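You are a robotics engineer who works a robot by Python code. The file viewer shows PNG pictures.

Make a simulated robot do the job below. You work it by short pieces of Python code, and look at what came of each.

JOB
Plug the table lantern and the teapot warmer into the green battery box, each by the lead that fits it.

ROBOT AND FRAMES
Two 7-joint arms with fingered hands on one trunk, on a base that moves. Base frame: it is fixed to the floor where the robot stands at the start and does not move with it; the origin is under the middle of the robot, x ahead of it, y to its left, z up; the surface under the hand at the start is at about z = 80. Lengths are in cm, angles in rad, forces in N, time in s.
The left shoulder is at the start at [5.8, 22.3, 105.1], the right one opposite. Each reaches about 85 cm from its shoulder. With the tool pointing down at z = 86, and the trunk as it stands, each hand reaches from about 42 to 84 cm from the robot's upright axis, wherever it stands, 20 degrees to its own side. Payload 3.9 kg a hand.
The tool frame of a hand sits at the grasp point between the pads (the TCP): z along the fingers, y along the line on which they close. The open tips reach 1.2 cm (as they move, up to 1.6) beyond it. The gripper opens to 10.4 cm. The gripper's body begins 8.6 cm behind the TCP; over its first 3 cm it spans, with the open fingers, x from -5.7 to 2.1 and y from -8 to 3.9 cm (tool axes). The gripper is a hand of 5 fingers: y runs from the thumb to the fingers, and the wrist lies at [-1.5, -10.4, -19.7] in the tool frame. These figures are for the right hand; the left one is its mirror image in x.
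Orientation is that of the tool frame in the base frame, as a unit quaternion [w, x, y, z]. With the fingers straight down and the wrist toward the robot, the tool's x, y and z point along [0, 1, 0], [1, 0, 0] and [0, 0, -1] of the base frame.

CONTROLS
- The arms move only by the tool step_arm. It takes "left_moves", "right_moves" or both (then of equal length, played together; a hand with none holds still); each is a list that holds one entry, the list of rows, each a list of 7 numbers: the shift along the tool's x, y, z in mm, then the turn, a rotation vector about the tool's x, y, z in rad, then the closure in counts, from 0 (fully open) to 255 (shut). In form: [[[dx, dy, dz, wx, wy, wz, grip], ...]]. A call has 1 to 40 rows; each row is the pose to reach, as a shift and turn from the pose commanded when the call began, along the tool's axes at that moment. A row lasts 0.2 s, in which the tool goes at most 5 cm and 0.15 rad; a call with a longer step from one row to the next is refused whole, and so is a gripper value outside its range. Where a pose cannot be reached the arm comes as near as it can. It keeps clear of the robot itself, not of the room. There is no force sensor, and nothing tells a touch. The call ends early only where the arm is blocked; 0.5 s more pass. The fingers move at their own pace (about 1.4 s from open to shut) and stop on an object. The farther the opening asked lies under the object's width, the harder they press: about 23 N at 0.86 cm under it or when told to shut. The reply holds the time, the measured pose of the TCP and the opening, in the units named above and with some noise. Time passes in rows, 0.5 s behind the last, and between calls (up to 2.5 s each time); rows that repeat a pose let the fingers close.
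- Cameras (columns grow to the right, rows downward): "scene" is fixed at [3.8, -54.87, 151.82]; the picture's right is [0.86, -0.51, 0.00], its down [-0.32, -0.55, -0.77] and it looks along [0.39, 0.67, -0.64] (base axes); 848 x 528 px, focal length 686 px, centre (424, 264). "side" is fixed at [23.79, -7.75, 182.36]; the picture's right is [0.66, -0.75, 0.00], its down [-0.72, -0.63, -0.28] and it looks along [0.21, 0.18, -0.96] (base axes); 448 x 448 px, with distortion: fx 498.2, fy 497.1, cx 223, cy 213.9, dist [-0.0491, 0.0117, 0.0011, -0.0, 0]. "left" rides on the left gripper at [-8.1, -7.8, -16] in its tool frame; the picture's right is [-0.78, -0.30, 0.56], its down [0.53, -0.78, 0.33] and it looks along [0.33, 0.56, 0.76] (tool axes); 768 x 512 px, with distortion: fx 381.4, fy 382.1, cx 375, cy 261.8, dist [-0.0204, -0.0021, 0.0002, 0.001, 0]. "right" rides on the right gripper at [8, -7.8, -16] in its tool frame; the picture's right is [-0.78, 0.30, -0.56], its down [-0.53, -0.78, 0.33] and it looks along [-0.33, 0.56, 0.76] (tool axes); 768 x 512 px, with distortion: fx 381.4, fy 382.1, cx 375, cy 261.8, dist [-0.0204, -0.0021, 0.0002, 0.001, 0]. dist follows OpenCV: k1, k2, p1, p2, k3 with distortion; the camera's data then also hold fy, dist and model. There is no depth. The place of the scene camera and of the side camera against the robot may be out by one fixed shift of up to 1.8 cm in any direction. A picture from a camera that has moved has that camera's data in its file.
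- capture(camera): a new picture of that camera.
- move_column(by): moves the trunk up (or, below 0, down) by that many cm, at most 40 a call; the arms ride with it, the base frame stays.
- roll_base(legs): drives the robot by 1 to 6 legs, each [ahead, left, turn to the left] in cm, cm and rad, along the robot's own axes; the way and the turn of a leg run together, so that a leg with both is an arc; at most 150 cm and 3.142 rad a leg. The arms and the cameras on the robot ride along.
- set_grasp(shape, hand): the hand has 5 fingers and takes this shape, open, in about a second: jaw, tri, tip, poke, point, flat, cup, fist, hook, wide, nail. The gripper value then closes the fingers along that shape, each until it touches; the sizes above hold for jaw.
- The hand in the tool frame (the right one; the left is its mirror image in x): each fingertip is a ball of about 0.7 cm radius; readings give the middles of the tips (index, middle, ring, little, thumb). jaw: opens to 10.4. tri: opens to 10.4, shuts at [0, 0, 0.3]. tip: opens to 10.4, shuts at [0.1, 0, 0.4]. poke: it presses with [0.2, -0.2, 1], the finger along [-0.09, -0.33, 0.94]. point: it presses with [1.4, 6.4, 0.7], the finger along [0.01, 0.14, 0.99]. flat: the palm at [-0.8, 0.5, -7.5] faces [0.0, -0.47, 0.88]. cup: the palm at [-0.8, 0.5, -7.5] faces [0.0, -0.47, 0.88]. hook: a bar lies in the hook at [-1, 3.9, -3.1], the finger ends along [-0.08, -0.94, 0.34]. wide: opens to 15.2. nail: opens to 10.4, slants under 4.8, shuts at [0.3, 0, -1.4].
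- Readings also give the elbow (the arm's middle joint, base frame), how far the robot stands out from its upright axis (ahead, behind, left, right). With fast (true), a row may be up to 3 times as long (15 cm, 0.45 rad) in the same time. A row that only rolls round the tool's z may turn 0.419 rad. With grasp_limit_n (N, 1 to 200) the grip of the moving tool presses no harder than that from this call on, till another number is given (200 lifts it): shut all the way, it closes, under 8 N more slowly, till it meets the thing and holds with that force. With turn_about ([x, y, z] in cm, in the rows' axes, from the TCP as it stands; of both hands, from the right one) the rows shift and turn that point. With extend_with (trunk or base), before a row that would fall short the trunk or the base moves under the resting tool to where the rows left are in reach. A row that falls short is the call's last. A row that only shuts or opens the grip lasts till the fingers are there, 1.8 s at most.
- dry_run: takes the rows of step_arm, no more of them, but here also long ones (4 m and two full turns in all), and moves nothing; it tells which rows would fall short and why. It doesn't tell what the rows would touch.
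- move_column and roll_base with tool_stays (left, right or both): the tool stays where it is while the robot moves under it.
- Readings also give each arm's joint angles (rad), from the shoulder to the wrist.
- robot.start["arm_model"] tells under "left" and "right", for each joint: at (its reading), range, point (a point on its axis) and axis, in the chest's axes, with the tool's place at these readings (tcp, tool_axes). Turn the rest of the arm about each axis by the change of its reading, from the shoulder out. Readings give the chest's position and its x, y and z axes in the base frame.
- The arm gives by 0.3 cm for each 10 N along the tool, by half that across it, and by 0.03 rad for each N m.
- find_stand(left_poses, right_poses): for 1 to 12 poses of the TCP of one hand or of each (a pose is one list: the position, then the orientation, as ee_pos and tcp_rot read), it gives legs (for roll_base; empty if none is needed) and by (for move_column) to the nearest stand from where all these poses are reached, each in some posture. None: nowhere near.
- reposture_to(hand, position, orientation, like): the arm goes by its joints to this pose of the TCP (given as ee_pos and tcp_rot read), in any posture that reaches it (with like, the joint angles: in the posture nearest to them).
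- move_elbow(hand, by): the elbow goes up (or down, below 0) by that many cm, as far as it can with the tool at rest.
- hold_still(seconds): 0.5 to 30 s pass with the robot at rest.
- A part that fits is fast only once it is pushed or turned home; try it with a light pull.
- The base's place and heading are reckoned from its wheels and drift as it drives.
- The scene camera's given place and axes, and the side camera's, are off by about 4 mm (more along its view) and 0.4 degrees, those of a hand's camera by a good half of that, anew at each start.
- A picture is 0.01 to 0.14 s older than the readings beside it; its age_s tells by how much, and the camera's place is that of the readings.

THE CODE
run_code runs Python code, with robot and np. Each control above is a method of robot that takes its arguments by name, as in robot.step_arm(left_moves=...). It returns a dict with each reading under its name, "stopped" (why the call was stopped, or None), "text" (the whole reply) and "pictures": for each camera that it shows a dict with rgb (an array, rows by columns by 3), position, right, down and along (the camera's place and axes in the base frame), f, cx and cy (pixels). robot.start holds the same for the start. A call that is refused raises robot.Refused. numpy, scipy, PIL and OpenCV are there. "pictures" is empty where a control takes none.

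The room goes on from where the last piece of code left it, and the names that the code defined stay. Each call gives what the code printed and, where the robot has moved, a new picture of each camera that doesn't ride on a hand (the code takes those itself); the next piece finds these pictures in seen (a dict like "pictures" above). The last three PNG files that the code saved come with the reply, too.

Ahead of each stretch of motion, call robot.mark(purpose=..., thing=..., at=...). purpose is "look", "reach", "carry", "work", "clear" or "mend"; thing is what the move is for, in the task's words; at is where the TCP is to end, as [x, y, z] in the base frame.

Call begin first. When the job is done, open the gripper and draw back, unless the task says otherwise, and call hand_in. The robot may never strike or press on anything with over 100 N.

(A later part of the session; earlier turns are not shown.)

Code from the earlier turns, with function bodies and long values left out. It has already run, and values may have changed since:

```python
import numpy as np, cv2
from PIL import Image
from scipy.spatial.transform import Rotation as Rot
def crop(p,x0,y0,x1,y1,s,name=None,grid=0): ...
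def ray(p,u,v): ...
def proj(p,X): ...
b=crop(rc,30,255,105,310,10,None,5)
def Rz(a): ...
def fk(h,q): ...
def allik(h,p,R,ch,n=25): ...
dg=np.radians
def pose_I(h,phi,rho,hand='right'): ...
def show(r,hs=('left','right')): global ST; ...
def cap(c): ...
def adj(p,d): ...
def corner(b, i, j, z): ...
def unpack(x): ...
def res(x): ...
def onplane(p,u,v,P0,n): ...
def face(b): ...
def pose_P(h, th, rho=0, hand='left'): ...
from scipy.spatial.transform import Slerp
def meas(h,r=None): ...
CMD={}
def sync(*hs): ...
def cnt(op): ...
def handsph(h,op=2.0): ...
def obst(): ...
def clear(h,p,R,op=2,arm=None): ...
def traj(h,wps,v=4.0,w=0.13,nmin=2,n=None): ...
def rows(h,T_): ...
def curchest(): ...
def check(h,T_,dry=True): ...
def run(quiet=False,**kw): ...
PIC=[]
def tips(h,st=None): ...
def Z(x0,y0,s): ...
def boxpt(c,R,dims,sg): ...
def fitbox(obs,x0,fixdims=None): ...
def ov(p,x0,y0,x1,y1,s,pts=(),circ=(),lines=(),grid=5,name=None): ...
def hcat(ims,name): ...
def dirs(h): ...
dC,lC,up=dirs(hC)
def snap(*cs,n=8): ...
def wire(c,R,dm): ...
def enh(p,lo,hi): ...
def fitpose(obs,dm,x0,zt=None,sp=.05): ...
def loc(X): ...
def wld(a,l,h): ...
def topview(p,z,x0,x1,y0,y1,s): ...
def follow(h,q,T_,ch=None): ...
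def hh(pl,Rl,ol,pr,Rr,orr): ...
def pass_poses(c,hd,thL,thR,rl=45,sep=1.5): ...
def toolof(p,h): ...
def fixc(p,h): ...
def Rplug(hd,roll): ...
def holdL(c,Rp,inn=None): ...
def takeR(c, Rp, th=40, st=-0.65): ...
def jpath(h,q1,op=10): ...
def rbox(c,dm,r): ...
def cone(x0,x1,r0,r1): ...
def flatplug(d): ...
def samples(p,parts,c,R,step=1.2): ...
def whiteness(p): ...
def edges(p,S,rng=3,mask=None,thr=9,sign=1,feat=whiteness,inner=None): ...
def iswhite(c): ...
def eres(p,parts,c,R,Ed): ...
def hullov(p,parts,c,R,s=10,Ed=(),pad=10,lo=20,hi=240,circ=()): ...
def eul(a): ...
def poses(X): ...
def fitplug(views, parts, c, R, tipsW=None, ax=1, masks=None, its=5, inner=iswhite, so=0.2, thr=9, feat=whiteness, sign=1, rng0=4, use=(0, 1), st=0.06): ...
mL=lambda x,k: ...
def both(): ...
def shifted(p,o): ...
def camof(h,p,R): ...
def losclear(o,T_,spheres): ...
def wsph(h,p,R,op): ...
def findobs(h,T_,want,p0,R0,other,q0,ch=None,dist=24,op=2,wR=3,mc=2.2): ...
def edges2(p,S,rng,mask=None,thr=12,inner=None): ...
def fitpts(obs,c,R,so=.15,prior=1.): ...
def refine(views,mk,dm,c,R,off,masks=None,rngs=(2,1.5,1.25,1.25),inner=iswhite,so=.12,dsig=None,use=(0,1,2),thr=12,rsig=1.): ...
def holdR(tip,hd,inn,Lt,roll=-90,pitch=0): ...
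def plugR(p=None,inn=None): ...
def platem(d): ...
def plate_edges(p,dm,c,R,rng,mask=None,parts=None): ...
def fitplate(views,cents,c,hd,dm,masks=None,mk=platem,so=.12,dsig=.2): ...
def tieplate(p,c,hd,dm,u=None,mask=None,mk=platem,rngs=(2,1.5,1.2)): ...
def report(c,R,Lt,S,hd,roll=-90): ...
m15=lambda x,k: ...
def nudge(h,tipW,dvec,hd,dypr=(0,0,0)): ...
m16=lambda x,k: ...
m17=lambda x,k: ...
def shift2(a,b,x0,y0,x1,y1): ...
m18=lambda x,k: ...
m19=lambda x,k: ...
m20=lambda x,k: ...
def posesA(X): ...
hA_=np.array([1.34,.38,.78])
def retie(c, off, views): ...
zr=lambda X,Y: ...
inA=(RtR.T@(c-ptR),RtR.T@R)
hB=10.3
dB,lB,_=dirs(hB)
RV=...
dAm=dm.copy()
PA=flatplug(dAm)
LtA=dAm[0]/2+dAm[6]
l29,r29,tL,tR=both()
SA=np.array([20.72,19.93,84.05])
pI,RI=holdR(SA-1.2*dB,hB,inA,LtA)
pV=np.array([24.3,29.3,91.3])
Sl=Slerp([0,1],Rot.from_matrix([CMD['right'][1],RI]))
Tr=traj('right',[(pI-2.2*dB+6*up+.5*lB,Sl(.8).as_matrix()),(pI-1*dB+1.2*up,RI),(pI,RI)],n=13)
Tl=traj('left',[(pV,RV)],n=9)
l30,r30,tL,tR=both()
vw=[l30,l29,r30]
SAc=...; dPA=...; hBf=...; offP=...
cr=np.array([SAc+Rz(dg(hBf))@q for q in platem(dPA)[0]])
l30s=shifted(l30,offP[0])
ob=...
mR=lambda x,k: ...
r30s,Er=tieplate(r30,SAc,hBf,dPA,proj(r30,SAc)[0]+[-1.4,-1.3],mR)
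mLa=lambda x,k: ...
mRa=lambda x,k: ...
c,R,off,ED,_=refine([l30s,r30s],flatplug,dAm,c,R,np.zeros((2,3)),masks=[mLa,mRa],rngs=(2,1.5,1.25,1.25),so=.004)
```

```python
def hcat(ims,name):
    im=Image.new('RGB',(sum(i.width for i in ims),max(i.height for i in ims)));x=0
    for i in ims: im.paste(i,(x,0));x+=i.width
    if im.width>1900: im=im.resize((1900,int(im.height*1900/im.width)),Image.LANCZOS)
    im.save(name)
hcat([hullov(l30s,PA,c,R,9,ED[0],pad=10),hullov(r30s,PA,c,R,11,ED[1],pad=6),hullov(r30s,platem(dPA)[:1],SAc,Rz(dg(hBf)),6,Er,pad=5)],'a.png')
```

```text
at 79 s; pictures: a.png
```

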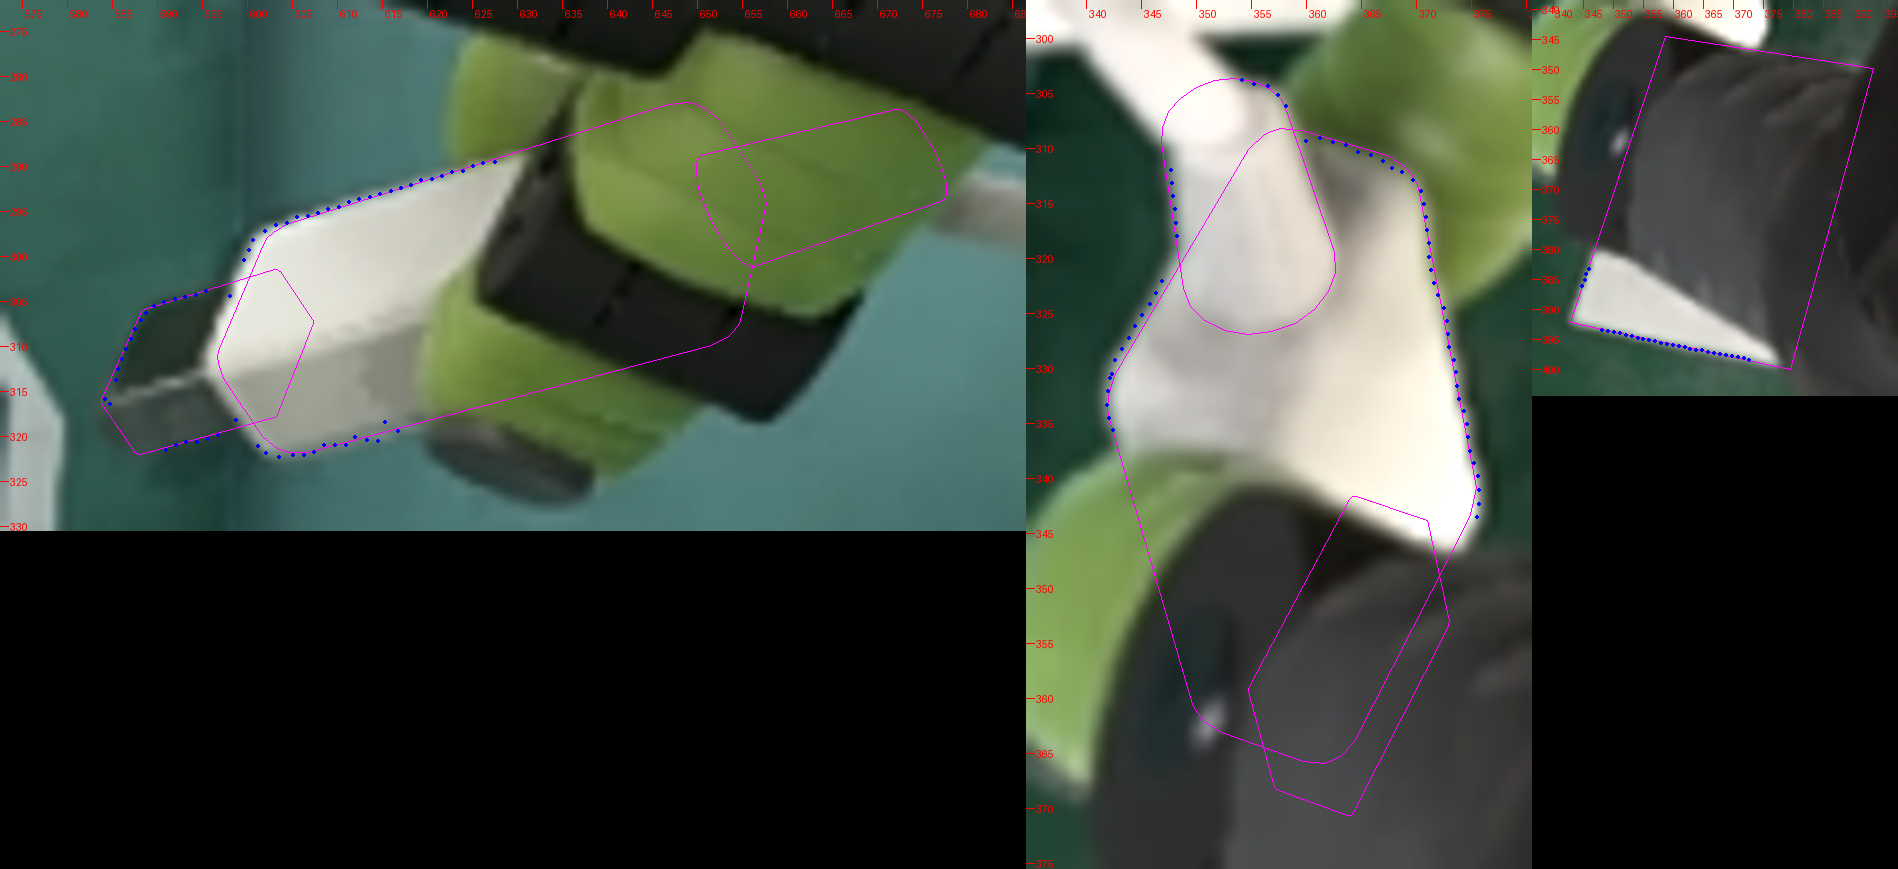

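```python
print('tips in plug frame',(tR-c)@R)
dB,lB,_=dirs(hBf);tipW=c+LtA*R[:,0]
Rwant=Rplug(hBf,-90);Q=Rwant@R.T;p0,R0_=CMD['right']
p1=tipW+Q@(p0-tipW)+np.array([.8,-.12,-.076])@np.array([dB,lB,up]);Rn=Q@R0_
robot.mark(purpose='work',thing='large plug of the white lead, into the battery box',at=list(map(float,p1+1.15*dB)))
Tr=traj('right',[(p1,Rn)],n=6);check('right',Tr,False)
run(right=Tr)
def lookA(cg,Rg,mL_,mR_,mPL,mPR,S=None,hd=None,dP=None,dm=None,Lt=None,rngs=(2.5,1.5,1.25,1.25)):
    l,r,tL,tR=both()
    ls,El=tieplate(l,SAc,hBf,dPA,None,mPL,rngs=(4,3,2,1.2));rs,Er=tieplate(r,SAc,hBf,dPA,None,mPR,rngs=(5,4,2,1.2))
    print('ties',len(El),len(Er),ls['position']-l['position'],rs['position']-r['position'])
    c,R,off,ED,_=refine([ls,rs],flatplug,dAm,cg,Rg,np.zeros((2,3)),masks=[mL_,mR_],rngs=rngs,so=.004)
    report(c,R,LtA,SAc,hBf)
    hcat([hullov(ls,PA,c,R,8,ED[0]+El,pad=20),hullov(rs,PA,c,R,8,ED[1]+Er,pad=26)],'a.png')
    return c,R,ls,rs
cg=SAc-(.31+LtA)*dB
c,R,l31s,r31s=lookA(cg,Rwant,lambda x,k:x[0]<605 or (x[1]<297 and x[0]<615),mRa,lambda x,k:k==0 and (x[1]<303 or x[1]>330 or x[0]<566),mR)
```

```text
tips in plug frame [[-0.527 -0.059  1.362]
 [-0.459 -0.204 -1.303]]
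right 6 rows; clear {'box': (2.7, 5), 'table': (3.1, 5)} q [ 1.334  0.004 -1.981  1.783  0.256 -0.915  0.366] e 0.0 elbow [ 20.065 -19.326 110.81 ]
t 80.2 stopped None
right [17.28, 19.05, 84.22] [0.379, -0.166, 0.91, 0.016] open 1.03 
  tips [[-0.06, 1.31, 0.43], [-0.83, -0.18, -5.8], [-2.5, -0.3, -6.52], [-3.67, -0.55, -7.07], [0.14, -1.28, 0.28]] 
  q [1.333, 0.005, -1.972, 1.787, 0.258, -0.915, 0.358] elbow [20.14, -19.71, 110.57]
right err [-0.006  0.24   0.042] rot [ 5. -0.  3.] mrad open 1.03
ties 71 0 [0.051 0.005 0.037] [14.197 11.262 56.63 ]
fit c [18.766 18.296 83.419] ypr [ 19.507  -0.707 -83.119] off [0. 0. 0.] n [67, 0] med 0.15 sig [0.27  0.468 0.318] [1.62  0.922 1.663] dims []
tip ahead,left,up (cm) [ 0.111 -0.629 -0.474]  yaw,pitch(down+),roll [ 9.19  -0.707  6.881]
Traceback (most recent call last):
  File "code74", line 15, in lookA
    hcat([hullov(ls,PA,c,R,8,ED[0]+El,pad=20),hullov(rs,PA,c,R,8,ED[1]+Er,pad=26)],'a.png')
                                              ~~~~~~^^^^^^^^^^^^^^^^^^^^^^^^^^^^^
  File "code30", line 48, in hullov
    im=ov(enh(p,lo,hi),x0,y0,x1,y1,s,lines=Ls,circ=circ);d=ImageDraw.Draw(im)
  File "code13", line 3, in ov
    im=crop(p,x0,y0,x1,y1,s,None,grid);d=ImageDraw.Draw(im)
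  File "code2", line 6, in crop
    im=Image.fromarray(p['rgb'][y0:y1,x0:x1]).resize(((x1-x0)*s,(y1-y0)*s),Image.BICUBIC)
ValueError: height and width must be > 0
at 81 s; pictures: scene, side
```

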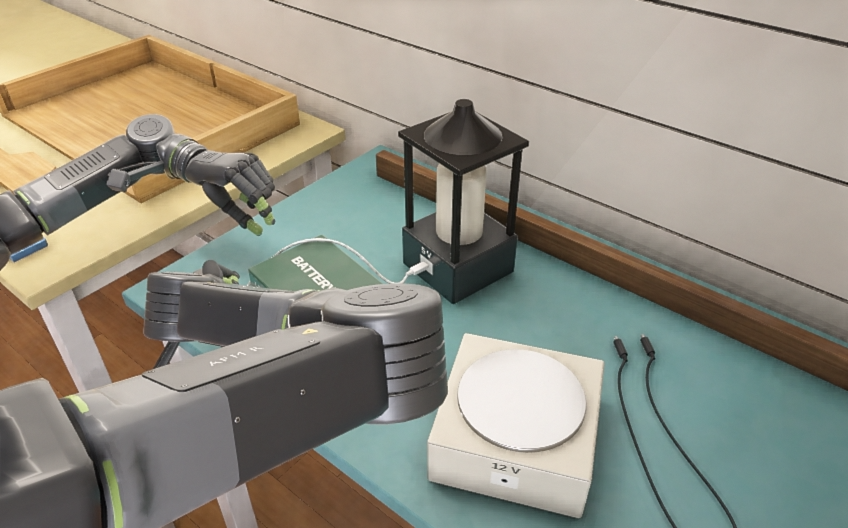

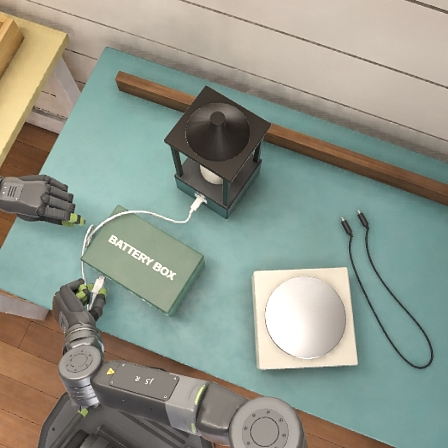

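```python
l31,r31,tL,tR=both()
hcat([ov(enh(l31,10,230),552,275,650,352,10),ov(enh(r31,10,250),322,290,402,405,8,lines=[cr[[0,1,2,3,0]]])],'a.png')
```

```text
at 81 s; pictures: a.png
```

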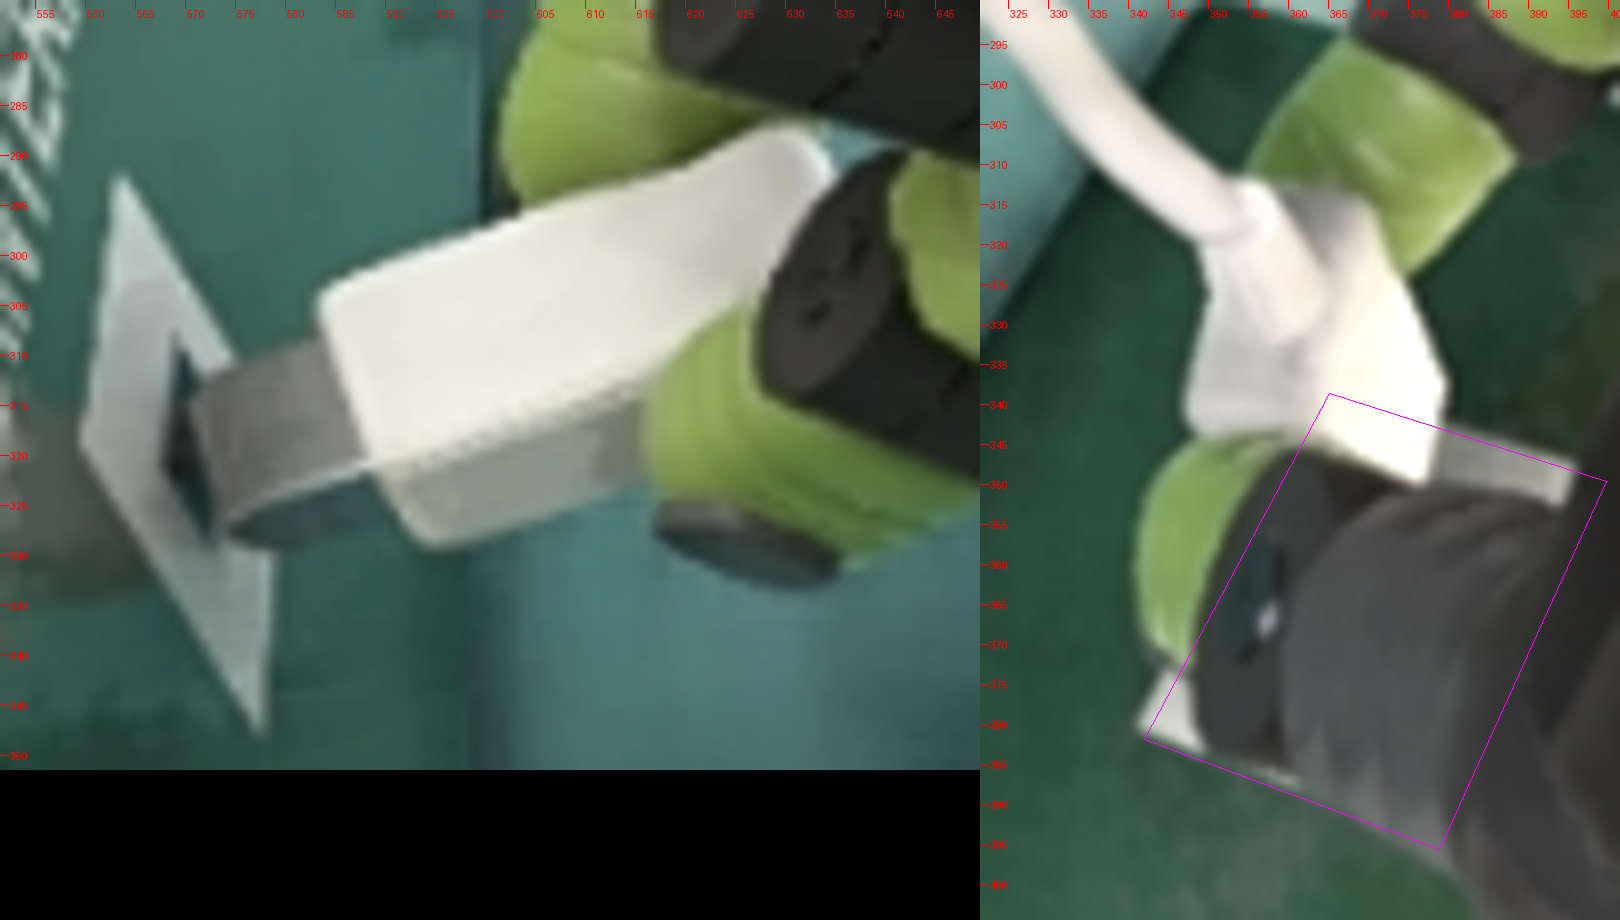

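```python
mPL=lambda x,k:k==0 and (x[1]<303 or x[1]>332 or x[0]<565)
l31s,El=tieplate(l31,SAc,hBf,dPA,(570.3,319),mPL)
def tiepx(p,X,uv):
    a,r=ray(p,*uv);return shifted(p,a+r*((X-a)@r)-X)
r31s=tiepx(r31,cr[2],(340.6,380.5))
ob=[(l31s,hA_*[1,-1,-1],(583.3,304)),(l31s,hA_*[1,-1,1],(588.7,321)),(l31s,hA_*[1,1,1],(593.5,329.5)),(l31s,hA_*[-1,-1,-1],(630.5,286.5)),(l31s,[LtA,-.17,.53],(574,326.5)),(l31s,[LtA,-.17,-.53],(570.5,314)),
    (r31s,[-2.39,0,0],(353.4,315.8)),(r31s,hA_*[-1,-1,1],(369.6,313.9)),(r31s,hA_*[-1,1,-1],(347.1,343)),(r31s,hA_*[1,-1,1],(380,337.6))]
c,R,off=fitpts(ob,cg,Rwant,so=.004)
c,R,off,ED,_=refine([l31s,r31s],flatplug,dAm,c,R,np.zeros((2,3)),masks=[lambda x,k:x[0]<613 or (x[1]<293 and x[0]<634),lambda x,k:x[1]<342 and not(x[0]<354 and x[1]<320)],rngs=(1.5,1.25,1.25),so=.004)
e,y=report(c,R,LtA,SAc,hBf);print('grip point',(c-.5*R[:,0]-SAc)@np.array([dB,lB,up]).T)
hcat([hullov(l31s,PA,c,R,9,ED[0],pad=14),hullov(r31s,PA,c,R,11,ED[1],pad=6)],'a.png')
```

```text
pts c [18.277 19.243 83.901] [  20.4     -1.11  -100.785] [ 0. -0.  0.] max 2.13
fit c [18.279 19.24  83.891] ypr [ 20.14   -1.549 -99.083] off [ 0.001 -0.     0.   ] n [100, 53] med 0.16 sig [0.006 0.006 0.004] [0.377 0.3   0.26 ] dims []
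tip ahead,left,up (cm) [-0.204  0.412  0.031]  yaw,pitch(down+),roll [ 9.824 -1.549 -9.083]
grip point [-2.917 -0.058 -0.043]
at 81 s; pictures: a.png
```

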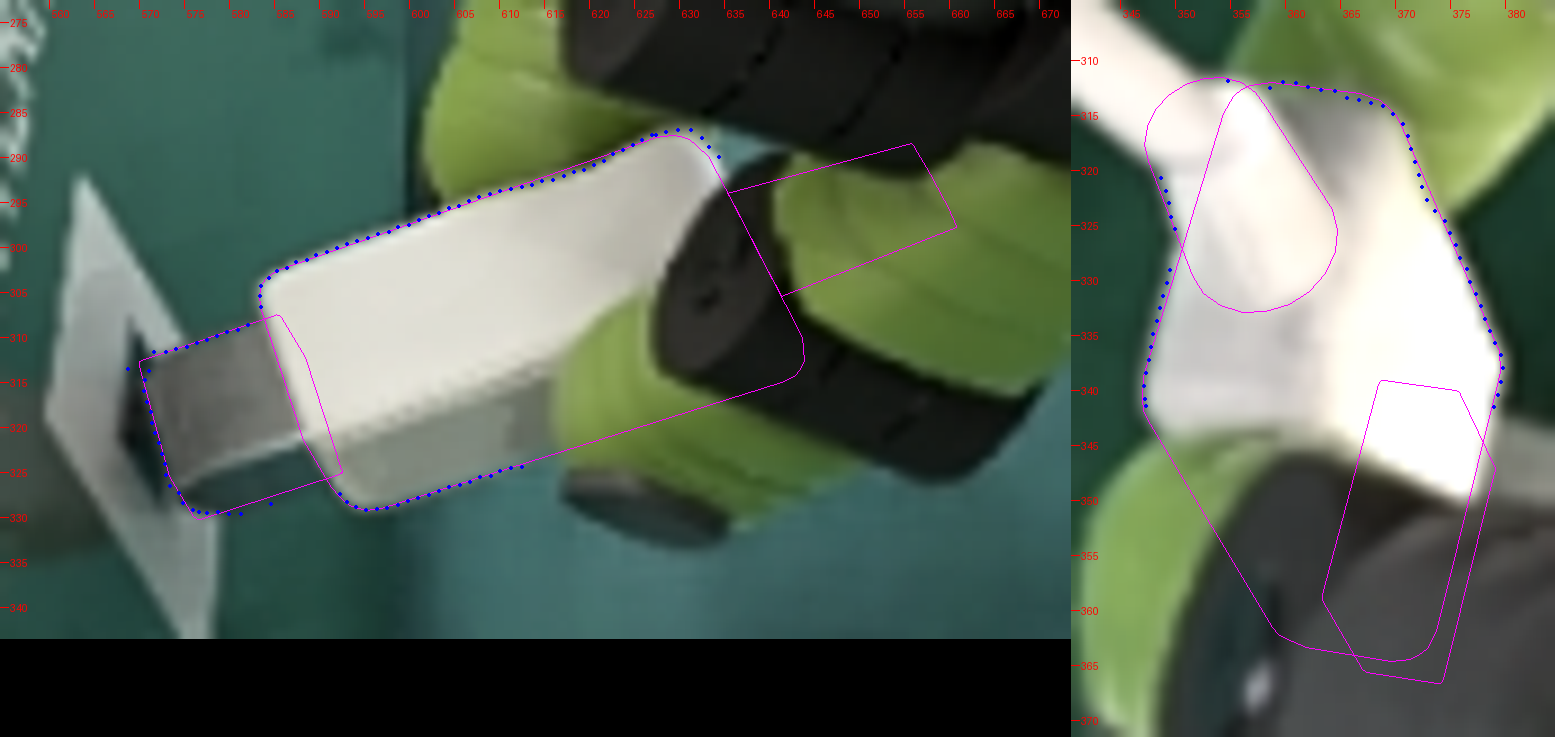

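```python
tipW=c+LtA*R[:,0];Q=Rwant@R.T;p0,R0_=CMD['right']
p1=tipW+Q@(p0-tipW)+np.array([-.05,-.412,-.03])@np.array([dB,lB,up]);Rn=Q@R0_
run(right=traj('right',[(p1,Rn)],n=6))
l32,r32,tL,tR=both()
l32s,El=tieplate(l32,SAc,hBf,dPA,(570.3,319),mPL)
cg=SAc-(.25+LtA)*dB
hcat([hullov(l32s,PA,cg,Rwant,9,pad=18),ov(enh(r32,10,250),322,290,402,405,8,lines=[cr[[0,1,2,3,0]]])],'a.png')
```

```text
t 82.1 stopped None
right [17.23, 19.2, 84.19] [0.358, -0.063, 0.93, 0.052] open 1.0 
  tips [[0.09, 1.32, 0.3], [-0.83, -0.18, -5.8], [-2.5, -0.3, -6.52], [-3.67, -0.55, -7.07], [-0.15, -1.35, 0.33]] 
  q [1.206, 0.037, -1.908, 1.791, 0.091, -1.0, 0.524] elbow [19.02, -20.83, 107.22]
right err [ 0.064  0.303 -0.034] rot [-4.  0.  5.] mrad open 1.0
at 82 s; pictures: scene, side, a.png
```

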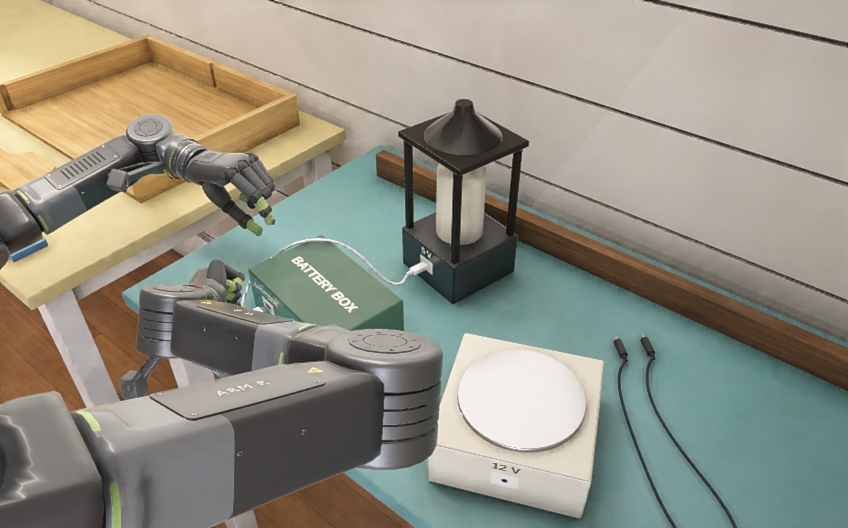

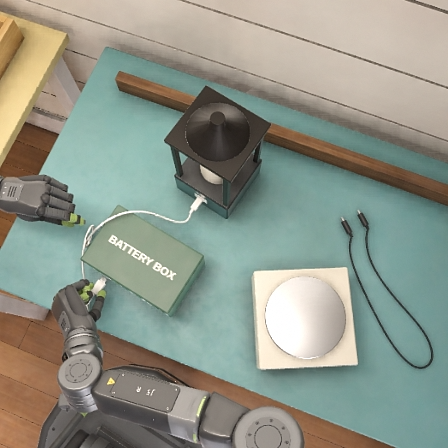

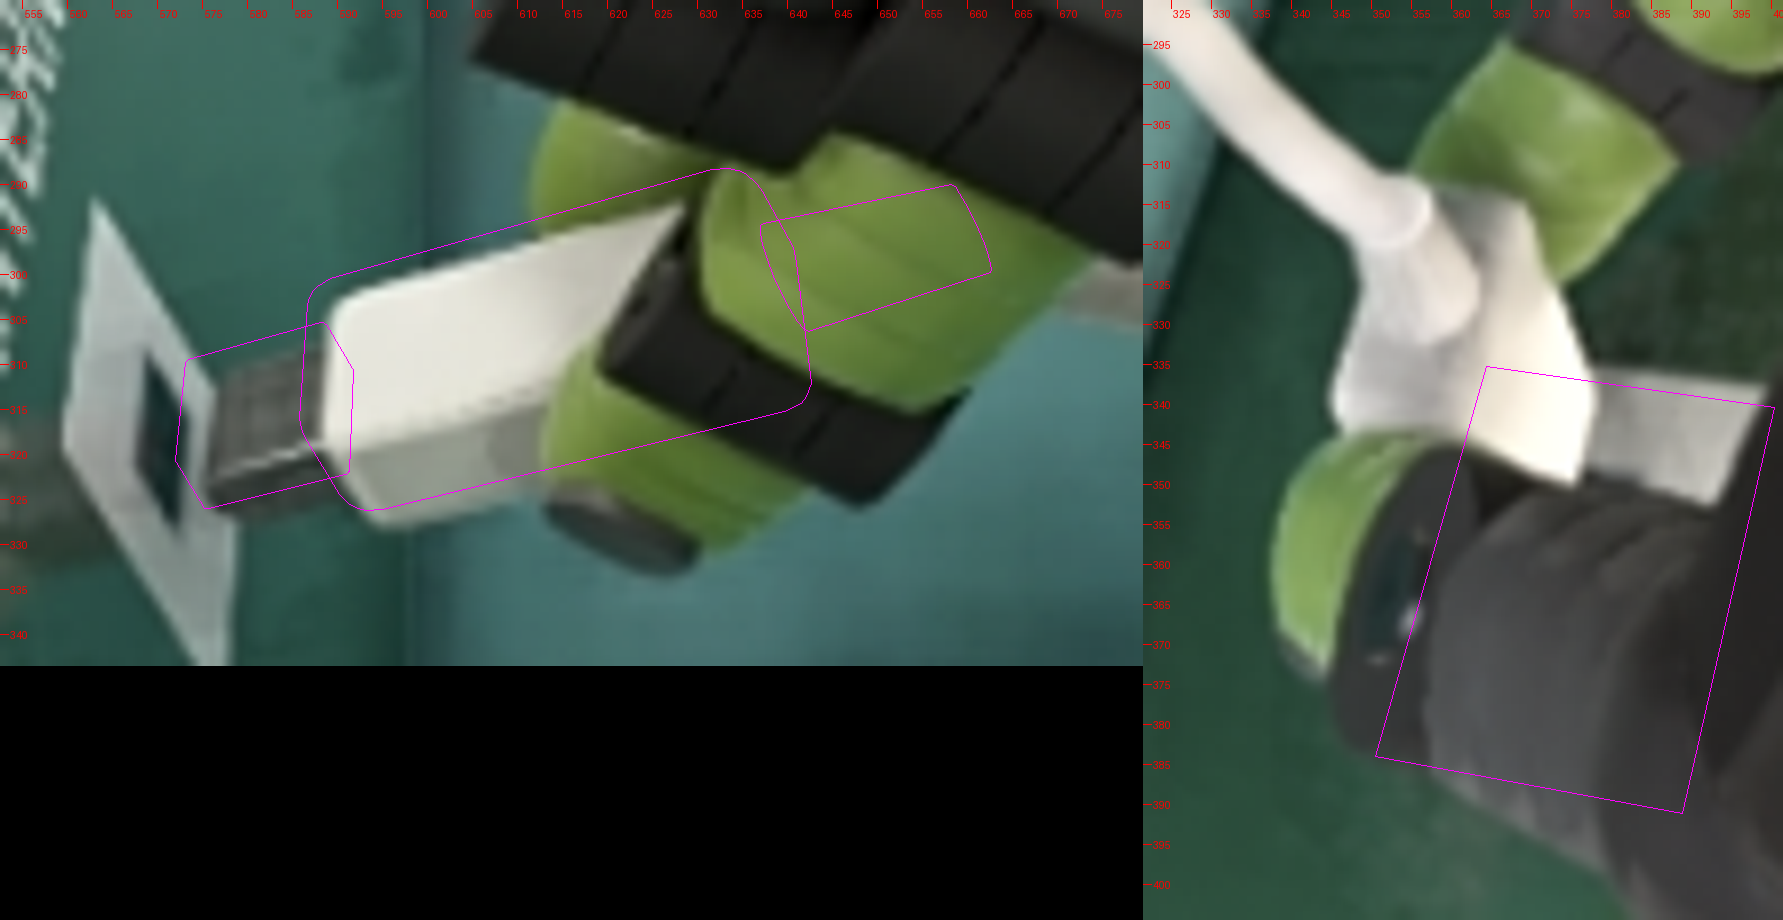

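```python
import inspect
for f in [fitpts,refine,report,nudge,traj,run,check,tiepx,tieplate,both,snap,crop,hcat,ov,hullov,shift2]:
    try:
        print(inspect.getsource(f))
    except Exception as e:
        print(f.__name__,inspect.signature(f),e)
```

```text
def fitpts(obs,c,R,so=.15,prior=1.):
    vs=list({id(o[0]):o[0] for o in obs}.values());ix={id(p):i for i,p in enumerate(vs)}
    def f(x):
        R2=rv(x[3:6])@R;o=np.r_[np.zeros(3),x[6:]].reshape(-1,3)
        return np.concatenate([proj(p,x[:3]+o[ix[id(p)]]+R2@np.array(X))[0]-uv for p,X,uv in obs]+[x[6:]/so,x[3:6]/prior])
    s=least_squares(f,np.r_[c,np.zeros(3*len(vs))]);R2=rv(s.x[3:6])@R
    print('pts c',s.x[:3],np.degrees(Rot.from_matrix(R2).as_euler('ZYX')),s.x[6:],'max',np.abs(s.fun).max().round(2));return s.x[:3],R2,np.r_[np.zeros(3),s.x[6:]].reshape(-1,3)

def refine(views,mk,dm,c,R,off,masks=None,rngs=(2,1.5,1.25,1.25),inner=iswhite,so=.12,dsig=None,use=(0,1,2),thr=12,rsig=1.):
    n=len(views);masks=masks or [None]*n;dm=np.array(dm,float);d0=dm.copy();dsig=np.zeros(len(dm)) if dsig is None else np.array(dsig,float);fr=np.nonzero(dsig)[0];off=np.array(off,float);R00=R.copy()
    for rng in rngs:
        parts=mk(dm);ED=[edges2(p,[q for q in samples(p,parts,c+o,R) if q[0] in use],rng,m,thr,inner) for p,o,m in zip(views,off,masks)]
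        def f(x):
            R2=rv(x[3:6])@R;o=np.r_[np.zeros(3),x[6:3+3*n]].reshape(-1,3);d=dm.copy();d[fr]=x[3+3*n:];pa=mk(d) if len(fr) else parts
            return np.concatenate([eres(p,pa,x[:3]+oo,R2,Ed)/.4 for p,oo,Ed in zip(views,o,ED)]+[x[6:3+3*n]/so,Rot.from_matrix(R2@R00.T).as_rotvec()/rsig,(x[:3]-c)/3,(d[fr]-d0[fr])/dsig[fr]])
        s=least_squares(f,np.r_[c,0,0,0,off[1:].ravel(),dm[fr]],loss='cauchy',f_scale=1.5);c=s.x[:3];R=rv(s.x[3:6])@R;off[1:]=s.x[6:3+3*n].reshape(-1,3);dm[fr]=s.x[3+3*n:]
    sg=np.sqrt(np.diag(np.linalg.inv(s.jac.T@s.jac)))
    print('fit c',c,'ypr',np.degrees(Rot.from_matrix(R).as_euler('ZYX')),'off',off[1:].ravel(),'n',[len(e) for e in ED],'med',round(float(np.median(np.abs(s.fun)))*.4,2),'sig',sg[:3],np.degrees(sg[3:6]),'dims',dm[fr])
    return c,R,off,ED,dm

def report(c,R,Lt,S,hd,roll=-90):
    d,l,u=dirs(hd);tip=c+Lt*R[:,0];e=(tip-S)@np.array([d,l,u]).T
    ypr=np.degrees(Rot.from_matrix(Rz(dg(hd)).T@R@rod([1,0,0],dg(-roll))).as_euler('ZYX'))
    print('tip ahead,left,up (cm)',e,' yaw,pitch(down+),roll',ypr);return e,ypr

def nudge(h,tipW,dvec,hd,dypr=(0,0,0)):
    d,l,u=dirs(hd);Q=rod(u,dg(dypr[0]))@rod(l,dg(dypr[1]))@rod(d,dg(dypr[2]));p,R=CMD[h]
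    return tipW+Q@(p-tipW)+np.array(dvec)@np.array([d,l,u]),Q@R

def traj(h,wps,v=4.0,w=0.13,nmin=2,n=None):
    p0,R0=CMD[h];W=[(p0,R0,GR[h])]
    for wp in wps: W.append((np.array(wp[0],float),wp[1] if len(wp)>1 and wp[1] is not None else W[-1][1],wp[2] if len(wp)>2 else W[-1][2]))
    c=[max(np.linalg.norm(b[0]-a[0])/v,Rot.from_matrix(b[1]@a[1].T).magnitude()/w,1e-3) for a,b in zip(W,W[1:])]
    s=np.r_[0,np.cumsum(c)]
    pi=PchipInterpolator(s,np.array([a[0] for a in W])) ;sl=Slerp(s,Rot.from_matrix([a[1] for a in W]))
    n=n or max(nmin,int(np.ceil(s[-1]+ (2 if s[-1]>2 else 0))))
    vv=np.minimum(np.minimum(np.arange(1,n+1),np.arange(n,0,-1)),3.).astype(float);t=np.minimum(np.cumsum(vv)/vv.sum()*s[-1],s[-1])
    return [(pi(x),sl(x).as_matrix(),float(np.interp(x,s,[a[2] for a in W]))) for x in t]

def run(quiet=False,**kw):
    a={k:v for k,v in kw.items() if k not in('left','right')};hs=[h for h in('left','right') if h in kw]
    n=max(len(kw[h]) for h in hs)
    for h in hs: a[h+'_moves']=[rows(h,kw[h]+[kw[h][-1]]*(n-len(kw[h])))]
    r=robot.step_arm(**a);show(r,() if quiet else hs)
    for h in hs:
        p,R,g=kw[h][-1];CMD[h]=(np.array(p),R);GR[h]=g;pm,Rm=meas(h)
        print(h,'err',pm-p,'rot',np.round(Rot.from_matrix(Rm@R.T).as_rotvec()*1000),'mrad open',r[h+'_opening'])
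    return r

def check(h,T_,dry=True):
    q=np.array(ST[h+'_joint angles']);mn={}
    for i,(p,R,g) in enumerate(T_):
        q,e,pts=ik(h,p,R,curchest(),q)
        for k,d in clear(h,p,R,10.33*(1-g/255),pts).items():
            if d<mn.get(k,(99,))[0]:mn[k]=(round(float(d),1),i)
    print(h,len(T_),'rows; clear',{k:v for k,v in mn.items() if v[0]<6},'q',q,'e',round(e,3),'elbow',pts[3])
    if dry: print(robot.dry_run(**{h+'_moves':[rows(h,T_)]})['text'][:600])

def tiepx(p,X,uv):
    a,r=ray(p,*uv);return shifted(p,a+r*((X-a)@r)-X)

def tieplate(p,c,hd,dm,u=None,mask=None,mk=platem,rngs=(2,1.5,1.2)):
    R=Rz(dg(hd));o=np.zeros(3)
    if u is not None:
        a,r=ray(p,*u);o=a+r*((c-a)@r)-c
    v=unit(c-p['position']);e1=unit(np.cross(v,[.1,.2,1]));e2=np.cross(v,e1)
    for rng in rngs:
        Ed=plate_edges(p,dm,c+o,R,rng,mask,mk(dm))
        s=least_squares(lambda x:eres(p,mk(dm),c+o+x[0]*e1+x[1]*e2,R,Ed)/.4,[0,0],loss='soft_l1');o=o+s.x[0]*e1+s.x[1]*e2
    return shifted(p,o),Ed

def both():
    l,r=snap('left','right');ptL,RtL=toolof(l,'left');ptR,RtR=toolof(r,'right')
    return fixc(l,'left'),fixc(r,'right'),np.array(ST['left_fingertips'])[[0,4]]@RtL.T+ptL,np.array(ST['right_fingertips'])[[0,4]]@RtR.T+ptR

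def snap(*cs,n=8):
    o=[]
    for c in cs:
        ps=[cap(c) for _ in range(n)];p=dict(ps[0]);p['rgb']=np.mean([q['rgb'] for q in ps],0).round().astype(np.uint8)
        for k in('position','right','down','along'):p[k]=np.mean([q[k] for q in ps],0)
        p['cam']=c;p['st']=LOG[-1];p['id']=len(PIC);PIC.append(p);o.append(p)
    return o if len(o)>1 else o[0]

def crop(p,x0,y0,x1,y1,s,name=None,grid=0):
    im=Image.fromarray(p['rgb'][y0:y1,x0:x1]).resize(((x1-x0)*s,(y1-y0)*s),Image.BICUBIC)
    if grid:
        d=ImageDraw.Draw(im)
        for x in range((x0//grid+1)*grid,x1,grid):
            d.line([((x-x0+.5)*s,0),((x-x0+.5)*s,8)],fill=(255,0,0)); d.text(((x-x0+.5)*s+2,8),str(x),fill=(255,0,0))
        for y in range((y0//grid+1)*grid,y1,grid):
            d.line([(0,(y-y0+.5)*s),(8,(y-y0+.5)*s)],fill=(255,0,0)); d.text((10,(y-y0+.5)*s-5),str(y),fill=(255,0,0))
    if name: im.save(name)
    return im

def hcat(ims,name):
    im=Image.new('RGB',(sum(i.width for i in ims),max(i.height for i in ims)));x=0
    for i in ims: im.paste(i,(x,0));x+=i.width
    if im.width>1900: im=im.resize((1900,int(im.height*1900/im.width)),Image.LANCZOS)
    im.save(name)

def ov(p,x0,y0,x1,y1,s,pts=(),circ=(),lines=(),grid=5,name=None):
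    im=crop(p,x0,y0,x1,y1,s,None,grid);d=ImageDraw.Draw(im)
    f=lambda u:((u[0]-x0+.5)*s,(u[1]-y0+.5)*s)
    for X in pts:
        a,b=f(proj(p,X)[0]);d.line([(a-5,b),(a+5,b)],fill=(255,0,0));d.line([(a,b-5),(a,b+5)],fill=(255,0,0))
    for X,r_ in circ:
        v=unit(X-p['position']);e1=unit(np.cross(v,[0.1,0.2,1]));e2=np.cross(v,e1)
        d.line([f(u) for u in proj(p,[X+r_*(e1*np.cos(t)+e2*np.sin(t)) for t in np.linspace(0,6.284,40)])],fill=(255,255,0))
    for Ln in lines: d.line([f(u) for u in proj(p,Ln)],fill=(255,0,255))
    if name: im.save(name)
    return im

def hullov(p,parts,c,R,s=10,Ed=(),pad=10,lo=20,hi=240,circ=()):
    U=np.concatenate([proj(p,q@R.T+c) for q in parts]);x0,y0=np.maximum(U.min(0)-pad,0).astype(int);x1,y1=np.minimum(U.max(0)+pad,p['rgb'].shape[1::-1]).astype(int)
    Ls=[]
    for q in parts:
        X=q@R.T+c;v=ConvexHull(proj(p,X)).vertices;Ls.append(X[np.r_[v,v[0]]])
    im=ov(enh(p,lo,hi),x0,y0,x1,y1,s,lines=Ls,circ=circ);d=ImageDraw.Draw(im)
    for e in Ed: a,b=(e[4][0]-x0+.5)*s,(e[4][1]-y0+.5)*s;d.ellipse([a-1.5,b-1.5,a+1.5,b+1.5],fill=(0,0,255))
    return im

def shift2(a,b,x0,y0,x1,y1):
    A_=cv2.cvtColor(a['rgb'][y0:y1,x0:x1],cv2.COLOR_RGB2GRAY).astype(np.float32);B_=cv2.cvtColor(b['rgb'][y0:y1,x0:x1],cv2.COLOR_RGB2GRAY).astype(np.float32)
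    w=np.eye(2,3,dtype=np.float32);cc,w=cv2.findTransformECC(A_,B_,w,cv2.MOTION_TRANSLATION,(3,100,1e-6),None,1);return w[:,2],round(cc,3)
at 82 s; pictures: none, as the robot has not moved
```

```python
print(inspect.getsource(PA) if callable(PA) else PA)
print(dAm,LtA,dPA,hBf,SAc)
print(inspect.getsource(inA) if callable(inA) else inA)
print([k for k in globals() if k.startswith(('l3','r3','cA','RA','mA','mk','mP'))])
a=hullov(l32s,PA(dAm),cg,Rwant,s=10,pad=22)
r32s=tiepx(r32,cr[0],(399.5,338))
b=hullov(r32s,PA(dAm),cg,Rwant,s=8,pad=22)
hcat([a,b],'a.png')
Image.fromarray(l32['rgb']).save('b.png');Image.fromarray(r32['rgb']).save('c.png')
```

```text
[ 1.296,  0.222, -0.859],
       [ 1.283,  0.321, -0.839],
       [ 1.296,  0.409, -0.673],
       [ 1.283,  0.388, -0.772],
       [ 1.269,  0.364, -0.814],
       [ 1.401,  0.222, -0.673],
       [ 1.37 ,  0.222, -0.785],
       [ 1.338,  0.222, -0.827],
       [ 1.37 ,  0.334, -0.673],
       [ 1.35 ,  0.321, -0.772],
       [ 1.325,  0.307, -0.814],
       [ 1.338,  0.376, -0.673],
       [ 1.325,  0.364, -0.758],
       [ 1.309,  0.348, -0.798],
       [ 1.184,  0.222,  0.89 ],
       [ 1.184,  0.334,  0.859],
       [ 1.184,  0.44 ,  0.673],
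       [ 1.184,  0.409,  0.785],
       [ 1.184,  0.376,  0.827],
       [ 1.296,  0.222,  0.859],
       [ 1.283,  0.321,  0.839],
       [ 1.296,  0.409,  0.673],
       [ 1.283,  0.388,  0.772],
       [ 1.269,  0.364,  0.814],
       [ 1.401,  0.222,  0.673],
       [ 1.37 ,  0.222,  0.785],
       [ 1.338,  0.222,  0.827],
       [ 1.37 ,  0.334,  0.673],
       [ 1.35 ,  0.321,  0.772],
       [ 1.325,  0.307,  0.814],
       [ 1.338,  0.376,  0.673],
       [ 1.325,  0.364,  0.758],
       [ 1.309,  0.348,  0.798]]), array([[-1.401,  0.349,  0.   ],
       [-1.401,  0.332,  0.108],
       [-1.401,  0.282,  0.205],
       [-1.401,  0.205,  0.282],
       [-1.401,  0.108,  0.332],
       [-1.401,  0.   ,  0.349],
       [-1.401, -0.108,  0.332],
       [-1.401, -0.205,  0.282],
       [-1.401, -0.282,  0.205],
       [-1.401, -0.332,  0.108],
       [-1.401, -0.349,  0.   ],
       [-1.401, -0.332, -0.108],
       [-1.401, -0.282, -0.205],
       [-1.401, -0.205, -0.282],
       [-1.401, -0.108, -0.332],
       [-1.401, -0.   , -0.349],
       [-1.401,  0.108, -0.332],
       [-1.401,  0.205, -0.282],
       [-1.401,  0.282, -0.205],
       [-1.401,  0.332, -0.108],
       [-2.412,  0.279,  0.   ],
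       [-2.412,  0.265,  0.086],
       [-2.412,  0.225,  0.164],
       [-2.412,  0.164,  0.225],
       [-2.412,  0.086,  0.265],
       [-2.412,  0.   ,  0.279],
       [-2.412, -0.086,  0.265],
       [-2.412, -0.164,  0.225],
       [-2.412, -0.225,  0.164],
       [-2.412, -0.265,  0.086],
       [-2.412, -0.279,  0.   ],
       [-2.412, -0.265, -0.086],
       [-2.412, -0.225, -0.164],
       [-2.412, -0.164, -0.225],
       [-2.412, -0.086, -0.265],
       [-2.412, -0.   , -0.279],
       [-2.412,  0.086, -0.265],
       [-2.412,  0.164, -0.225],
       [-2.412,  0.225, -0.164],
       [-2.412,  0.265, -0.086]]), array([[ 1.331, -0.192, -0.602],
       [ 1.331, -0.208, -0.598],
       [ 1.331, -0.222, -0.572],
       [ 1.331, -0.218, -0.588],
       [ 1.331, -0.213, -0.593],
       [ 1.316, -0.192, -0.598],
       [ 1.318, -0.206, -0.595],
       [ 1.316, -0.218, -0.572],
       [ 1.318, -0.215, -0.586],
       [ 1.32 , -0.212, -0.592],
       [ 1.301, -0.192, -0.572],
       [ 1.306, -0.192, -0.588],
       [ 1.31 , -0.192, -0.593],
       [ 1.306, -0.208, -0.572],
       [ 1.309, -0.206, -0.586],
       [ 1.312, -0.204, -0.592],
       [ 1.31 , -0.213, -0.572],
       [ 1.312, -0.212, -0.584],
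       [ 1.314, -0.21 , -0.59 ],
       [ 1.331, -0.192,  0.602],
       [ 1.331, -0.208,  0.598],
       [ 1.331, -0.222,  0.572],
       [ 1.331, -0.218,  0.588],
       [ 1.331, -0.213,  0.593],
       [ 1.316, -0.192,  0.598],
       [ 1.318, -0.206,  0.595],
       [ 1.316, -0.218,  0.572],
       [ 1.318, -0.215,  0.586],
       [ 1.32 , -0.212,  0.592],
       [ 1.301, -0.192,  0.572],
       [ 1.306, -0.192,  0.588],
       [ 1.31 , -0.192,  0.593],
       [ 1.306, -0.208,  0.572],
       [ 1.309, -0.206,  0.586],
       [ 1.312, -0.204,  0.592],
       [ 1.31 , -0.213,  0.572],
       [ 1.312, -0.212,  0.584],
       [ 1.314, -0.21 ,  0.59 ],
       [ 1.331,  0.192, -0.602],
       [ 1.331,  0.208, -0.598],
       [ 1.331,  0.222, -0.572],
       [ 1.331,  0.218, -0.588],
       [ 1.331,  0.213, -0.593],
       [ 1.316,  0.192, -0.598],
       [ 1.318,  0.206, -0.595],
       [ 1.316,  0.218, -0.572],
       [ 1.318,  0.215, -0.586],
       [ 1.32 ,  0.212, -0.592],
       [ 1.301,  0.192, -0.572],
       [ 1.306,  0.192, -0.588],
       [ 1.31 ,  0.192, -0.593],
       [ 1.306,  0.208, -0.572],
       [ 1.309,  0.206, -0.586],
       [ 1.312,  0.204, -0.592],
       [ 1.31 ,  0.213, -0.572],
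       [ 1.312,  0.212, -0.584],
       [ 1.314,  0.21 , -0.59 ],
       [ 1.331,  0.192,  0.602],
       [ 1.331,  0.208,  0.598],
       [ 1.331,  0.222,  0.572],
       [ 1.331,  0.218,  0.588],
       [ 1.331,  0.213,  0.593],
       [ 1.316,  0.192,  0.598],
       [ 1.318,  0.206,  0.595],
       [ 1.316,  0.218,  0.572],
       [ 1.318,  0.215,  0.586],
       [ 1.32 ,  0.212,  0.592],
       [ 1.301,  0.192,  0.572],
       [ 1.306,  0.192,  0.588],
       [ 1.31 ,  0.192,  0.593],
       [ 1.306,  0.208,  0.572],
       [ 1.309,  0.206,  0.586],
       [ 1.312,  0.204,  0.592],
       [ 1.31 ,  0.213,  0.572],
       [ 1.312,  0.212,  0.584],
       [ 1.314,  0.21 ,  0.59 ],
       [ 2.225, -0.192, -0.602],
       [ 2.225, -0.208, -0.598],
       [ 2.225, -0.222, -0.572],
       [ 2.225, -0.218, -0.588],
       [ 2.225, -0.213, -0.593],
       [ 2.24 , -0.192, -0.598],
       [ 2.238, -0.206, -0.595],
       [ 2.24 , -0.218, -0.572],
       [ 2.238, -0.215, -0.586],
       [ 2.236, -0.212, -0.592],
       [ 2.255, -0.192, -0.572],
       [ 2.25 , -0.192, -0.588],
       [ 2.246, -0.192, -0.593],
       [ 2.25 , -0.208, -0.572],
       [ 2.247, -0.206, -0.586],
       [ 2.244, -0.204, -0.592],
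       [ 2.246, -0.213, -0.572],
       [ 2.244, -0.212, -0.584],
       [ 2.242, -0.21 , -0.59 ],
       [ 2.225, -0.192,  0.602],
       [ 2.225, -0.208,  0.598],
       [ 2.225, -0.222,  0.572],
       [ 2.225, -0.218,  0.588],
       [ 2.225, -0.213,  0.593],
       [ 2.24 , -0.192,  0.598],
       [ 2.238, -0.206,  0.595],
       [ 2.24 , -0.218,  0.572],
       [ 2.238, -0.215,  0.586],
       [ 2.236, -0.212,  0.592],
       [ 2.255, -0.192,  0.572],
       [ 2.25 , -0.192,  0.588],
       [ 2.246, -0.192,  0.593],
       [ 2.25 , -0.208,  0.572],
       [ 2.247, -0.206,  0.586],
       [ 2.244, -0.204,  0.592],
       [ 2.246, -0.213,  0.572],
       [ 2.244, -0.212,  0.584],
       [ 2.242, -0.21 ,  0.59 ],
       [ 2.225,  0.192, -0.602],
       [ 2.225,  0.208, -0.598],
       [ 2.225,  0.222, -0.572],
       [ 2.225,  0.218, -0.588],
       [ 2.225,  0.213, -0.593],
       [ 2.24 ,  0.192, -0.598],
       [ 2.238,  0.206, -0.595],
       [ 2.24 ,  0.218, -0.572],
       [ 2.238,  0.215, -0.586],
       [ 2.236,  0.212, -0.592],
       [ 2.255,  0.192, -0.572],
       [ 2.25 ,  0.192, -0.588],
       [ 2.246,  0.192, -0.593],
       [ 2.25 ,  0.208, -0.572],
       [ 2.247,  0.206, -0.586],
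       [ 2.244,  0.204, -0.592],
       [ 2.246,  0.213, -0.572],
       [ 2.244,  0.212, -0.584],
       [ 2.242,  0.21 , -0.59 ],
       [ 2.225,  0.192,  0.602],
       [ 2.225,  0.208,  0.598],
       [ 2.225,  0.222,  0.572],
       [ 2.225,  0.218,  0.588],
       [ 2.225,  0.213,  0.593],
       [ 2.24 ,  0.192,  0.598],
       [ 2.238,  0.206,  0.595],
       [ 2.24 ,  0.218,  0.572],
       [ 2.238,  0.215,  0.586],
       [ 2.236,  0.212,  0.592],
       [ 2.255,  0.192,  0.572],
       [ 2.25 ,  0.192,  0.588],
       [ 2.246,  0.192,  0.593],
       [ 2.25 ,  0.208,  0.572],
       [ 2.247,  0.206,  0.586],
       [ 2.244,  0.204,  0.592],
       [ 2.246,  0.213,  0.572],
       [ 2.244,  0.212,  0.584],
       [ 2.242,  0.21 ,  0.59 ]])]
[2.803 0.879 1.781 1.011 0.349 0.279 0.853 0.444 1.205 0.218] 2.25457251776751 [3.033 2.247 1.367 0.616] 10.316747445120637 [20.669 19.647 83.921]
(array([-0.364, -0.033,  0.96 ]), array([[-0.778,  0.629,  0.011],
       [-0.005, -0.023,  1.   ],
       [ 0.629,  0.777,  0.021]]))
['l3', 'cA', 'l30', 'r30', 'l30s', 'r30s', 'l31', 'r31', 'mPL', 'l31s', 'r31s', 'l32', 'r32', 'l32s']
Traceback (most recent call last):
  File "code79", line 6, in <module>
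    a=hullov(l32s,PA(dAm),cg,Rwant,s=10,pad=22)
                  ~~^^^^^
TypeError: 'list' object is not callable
at 82 s; pictures: none, as the robot has not moved
```

```python
a=hullov(l32s,PA,cg,Rwant,s=10,pad=22)
r32s=tiepx(r32,cr[0],(399.5,338))
b=hullov(r32s,PA,cg,Rwant,s=8,pad=22)
hcat([a,b],'a.png')
Image.fromarray(l32['rgb']).save('b.png');Image.fromarray(r32['rgb']).save('c.png')
```

```text
at 82 s; pictures: a.png, b.png, c.png
```

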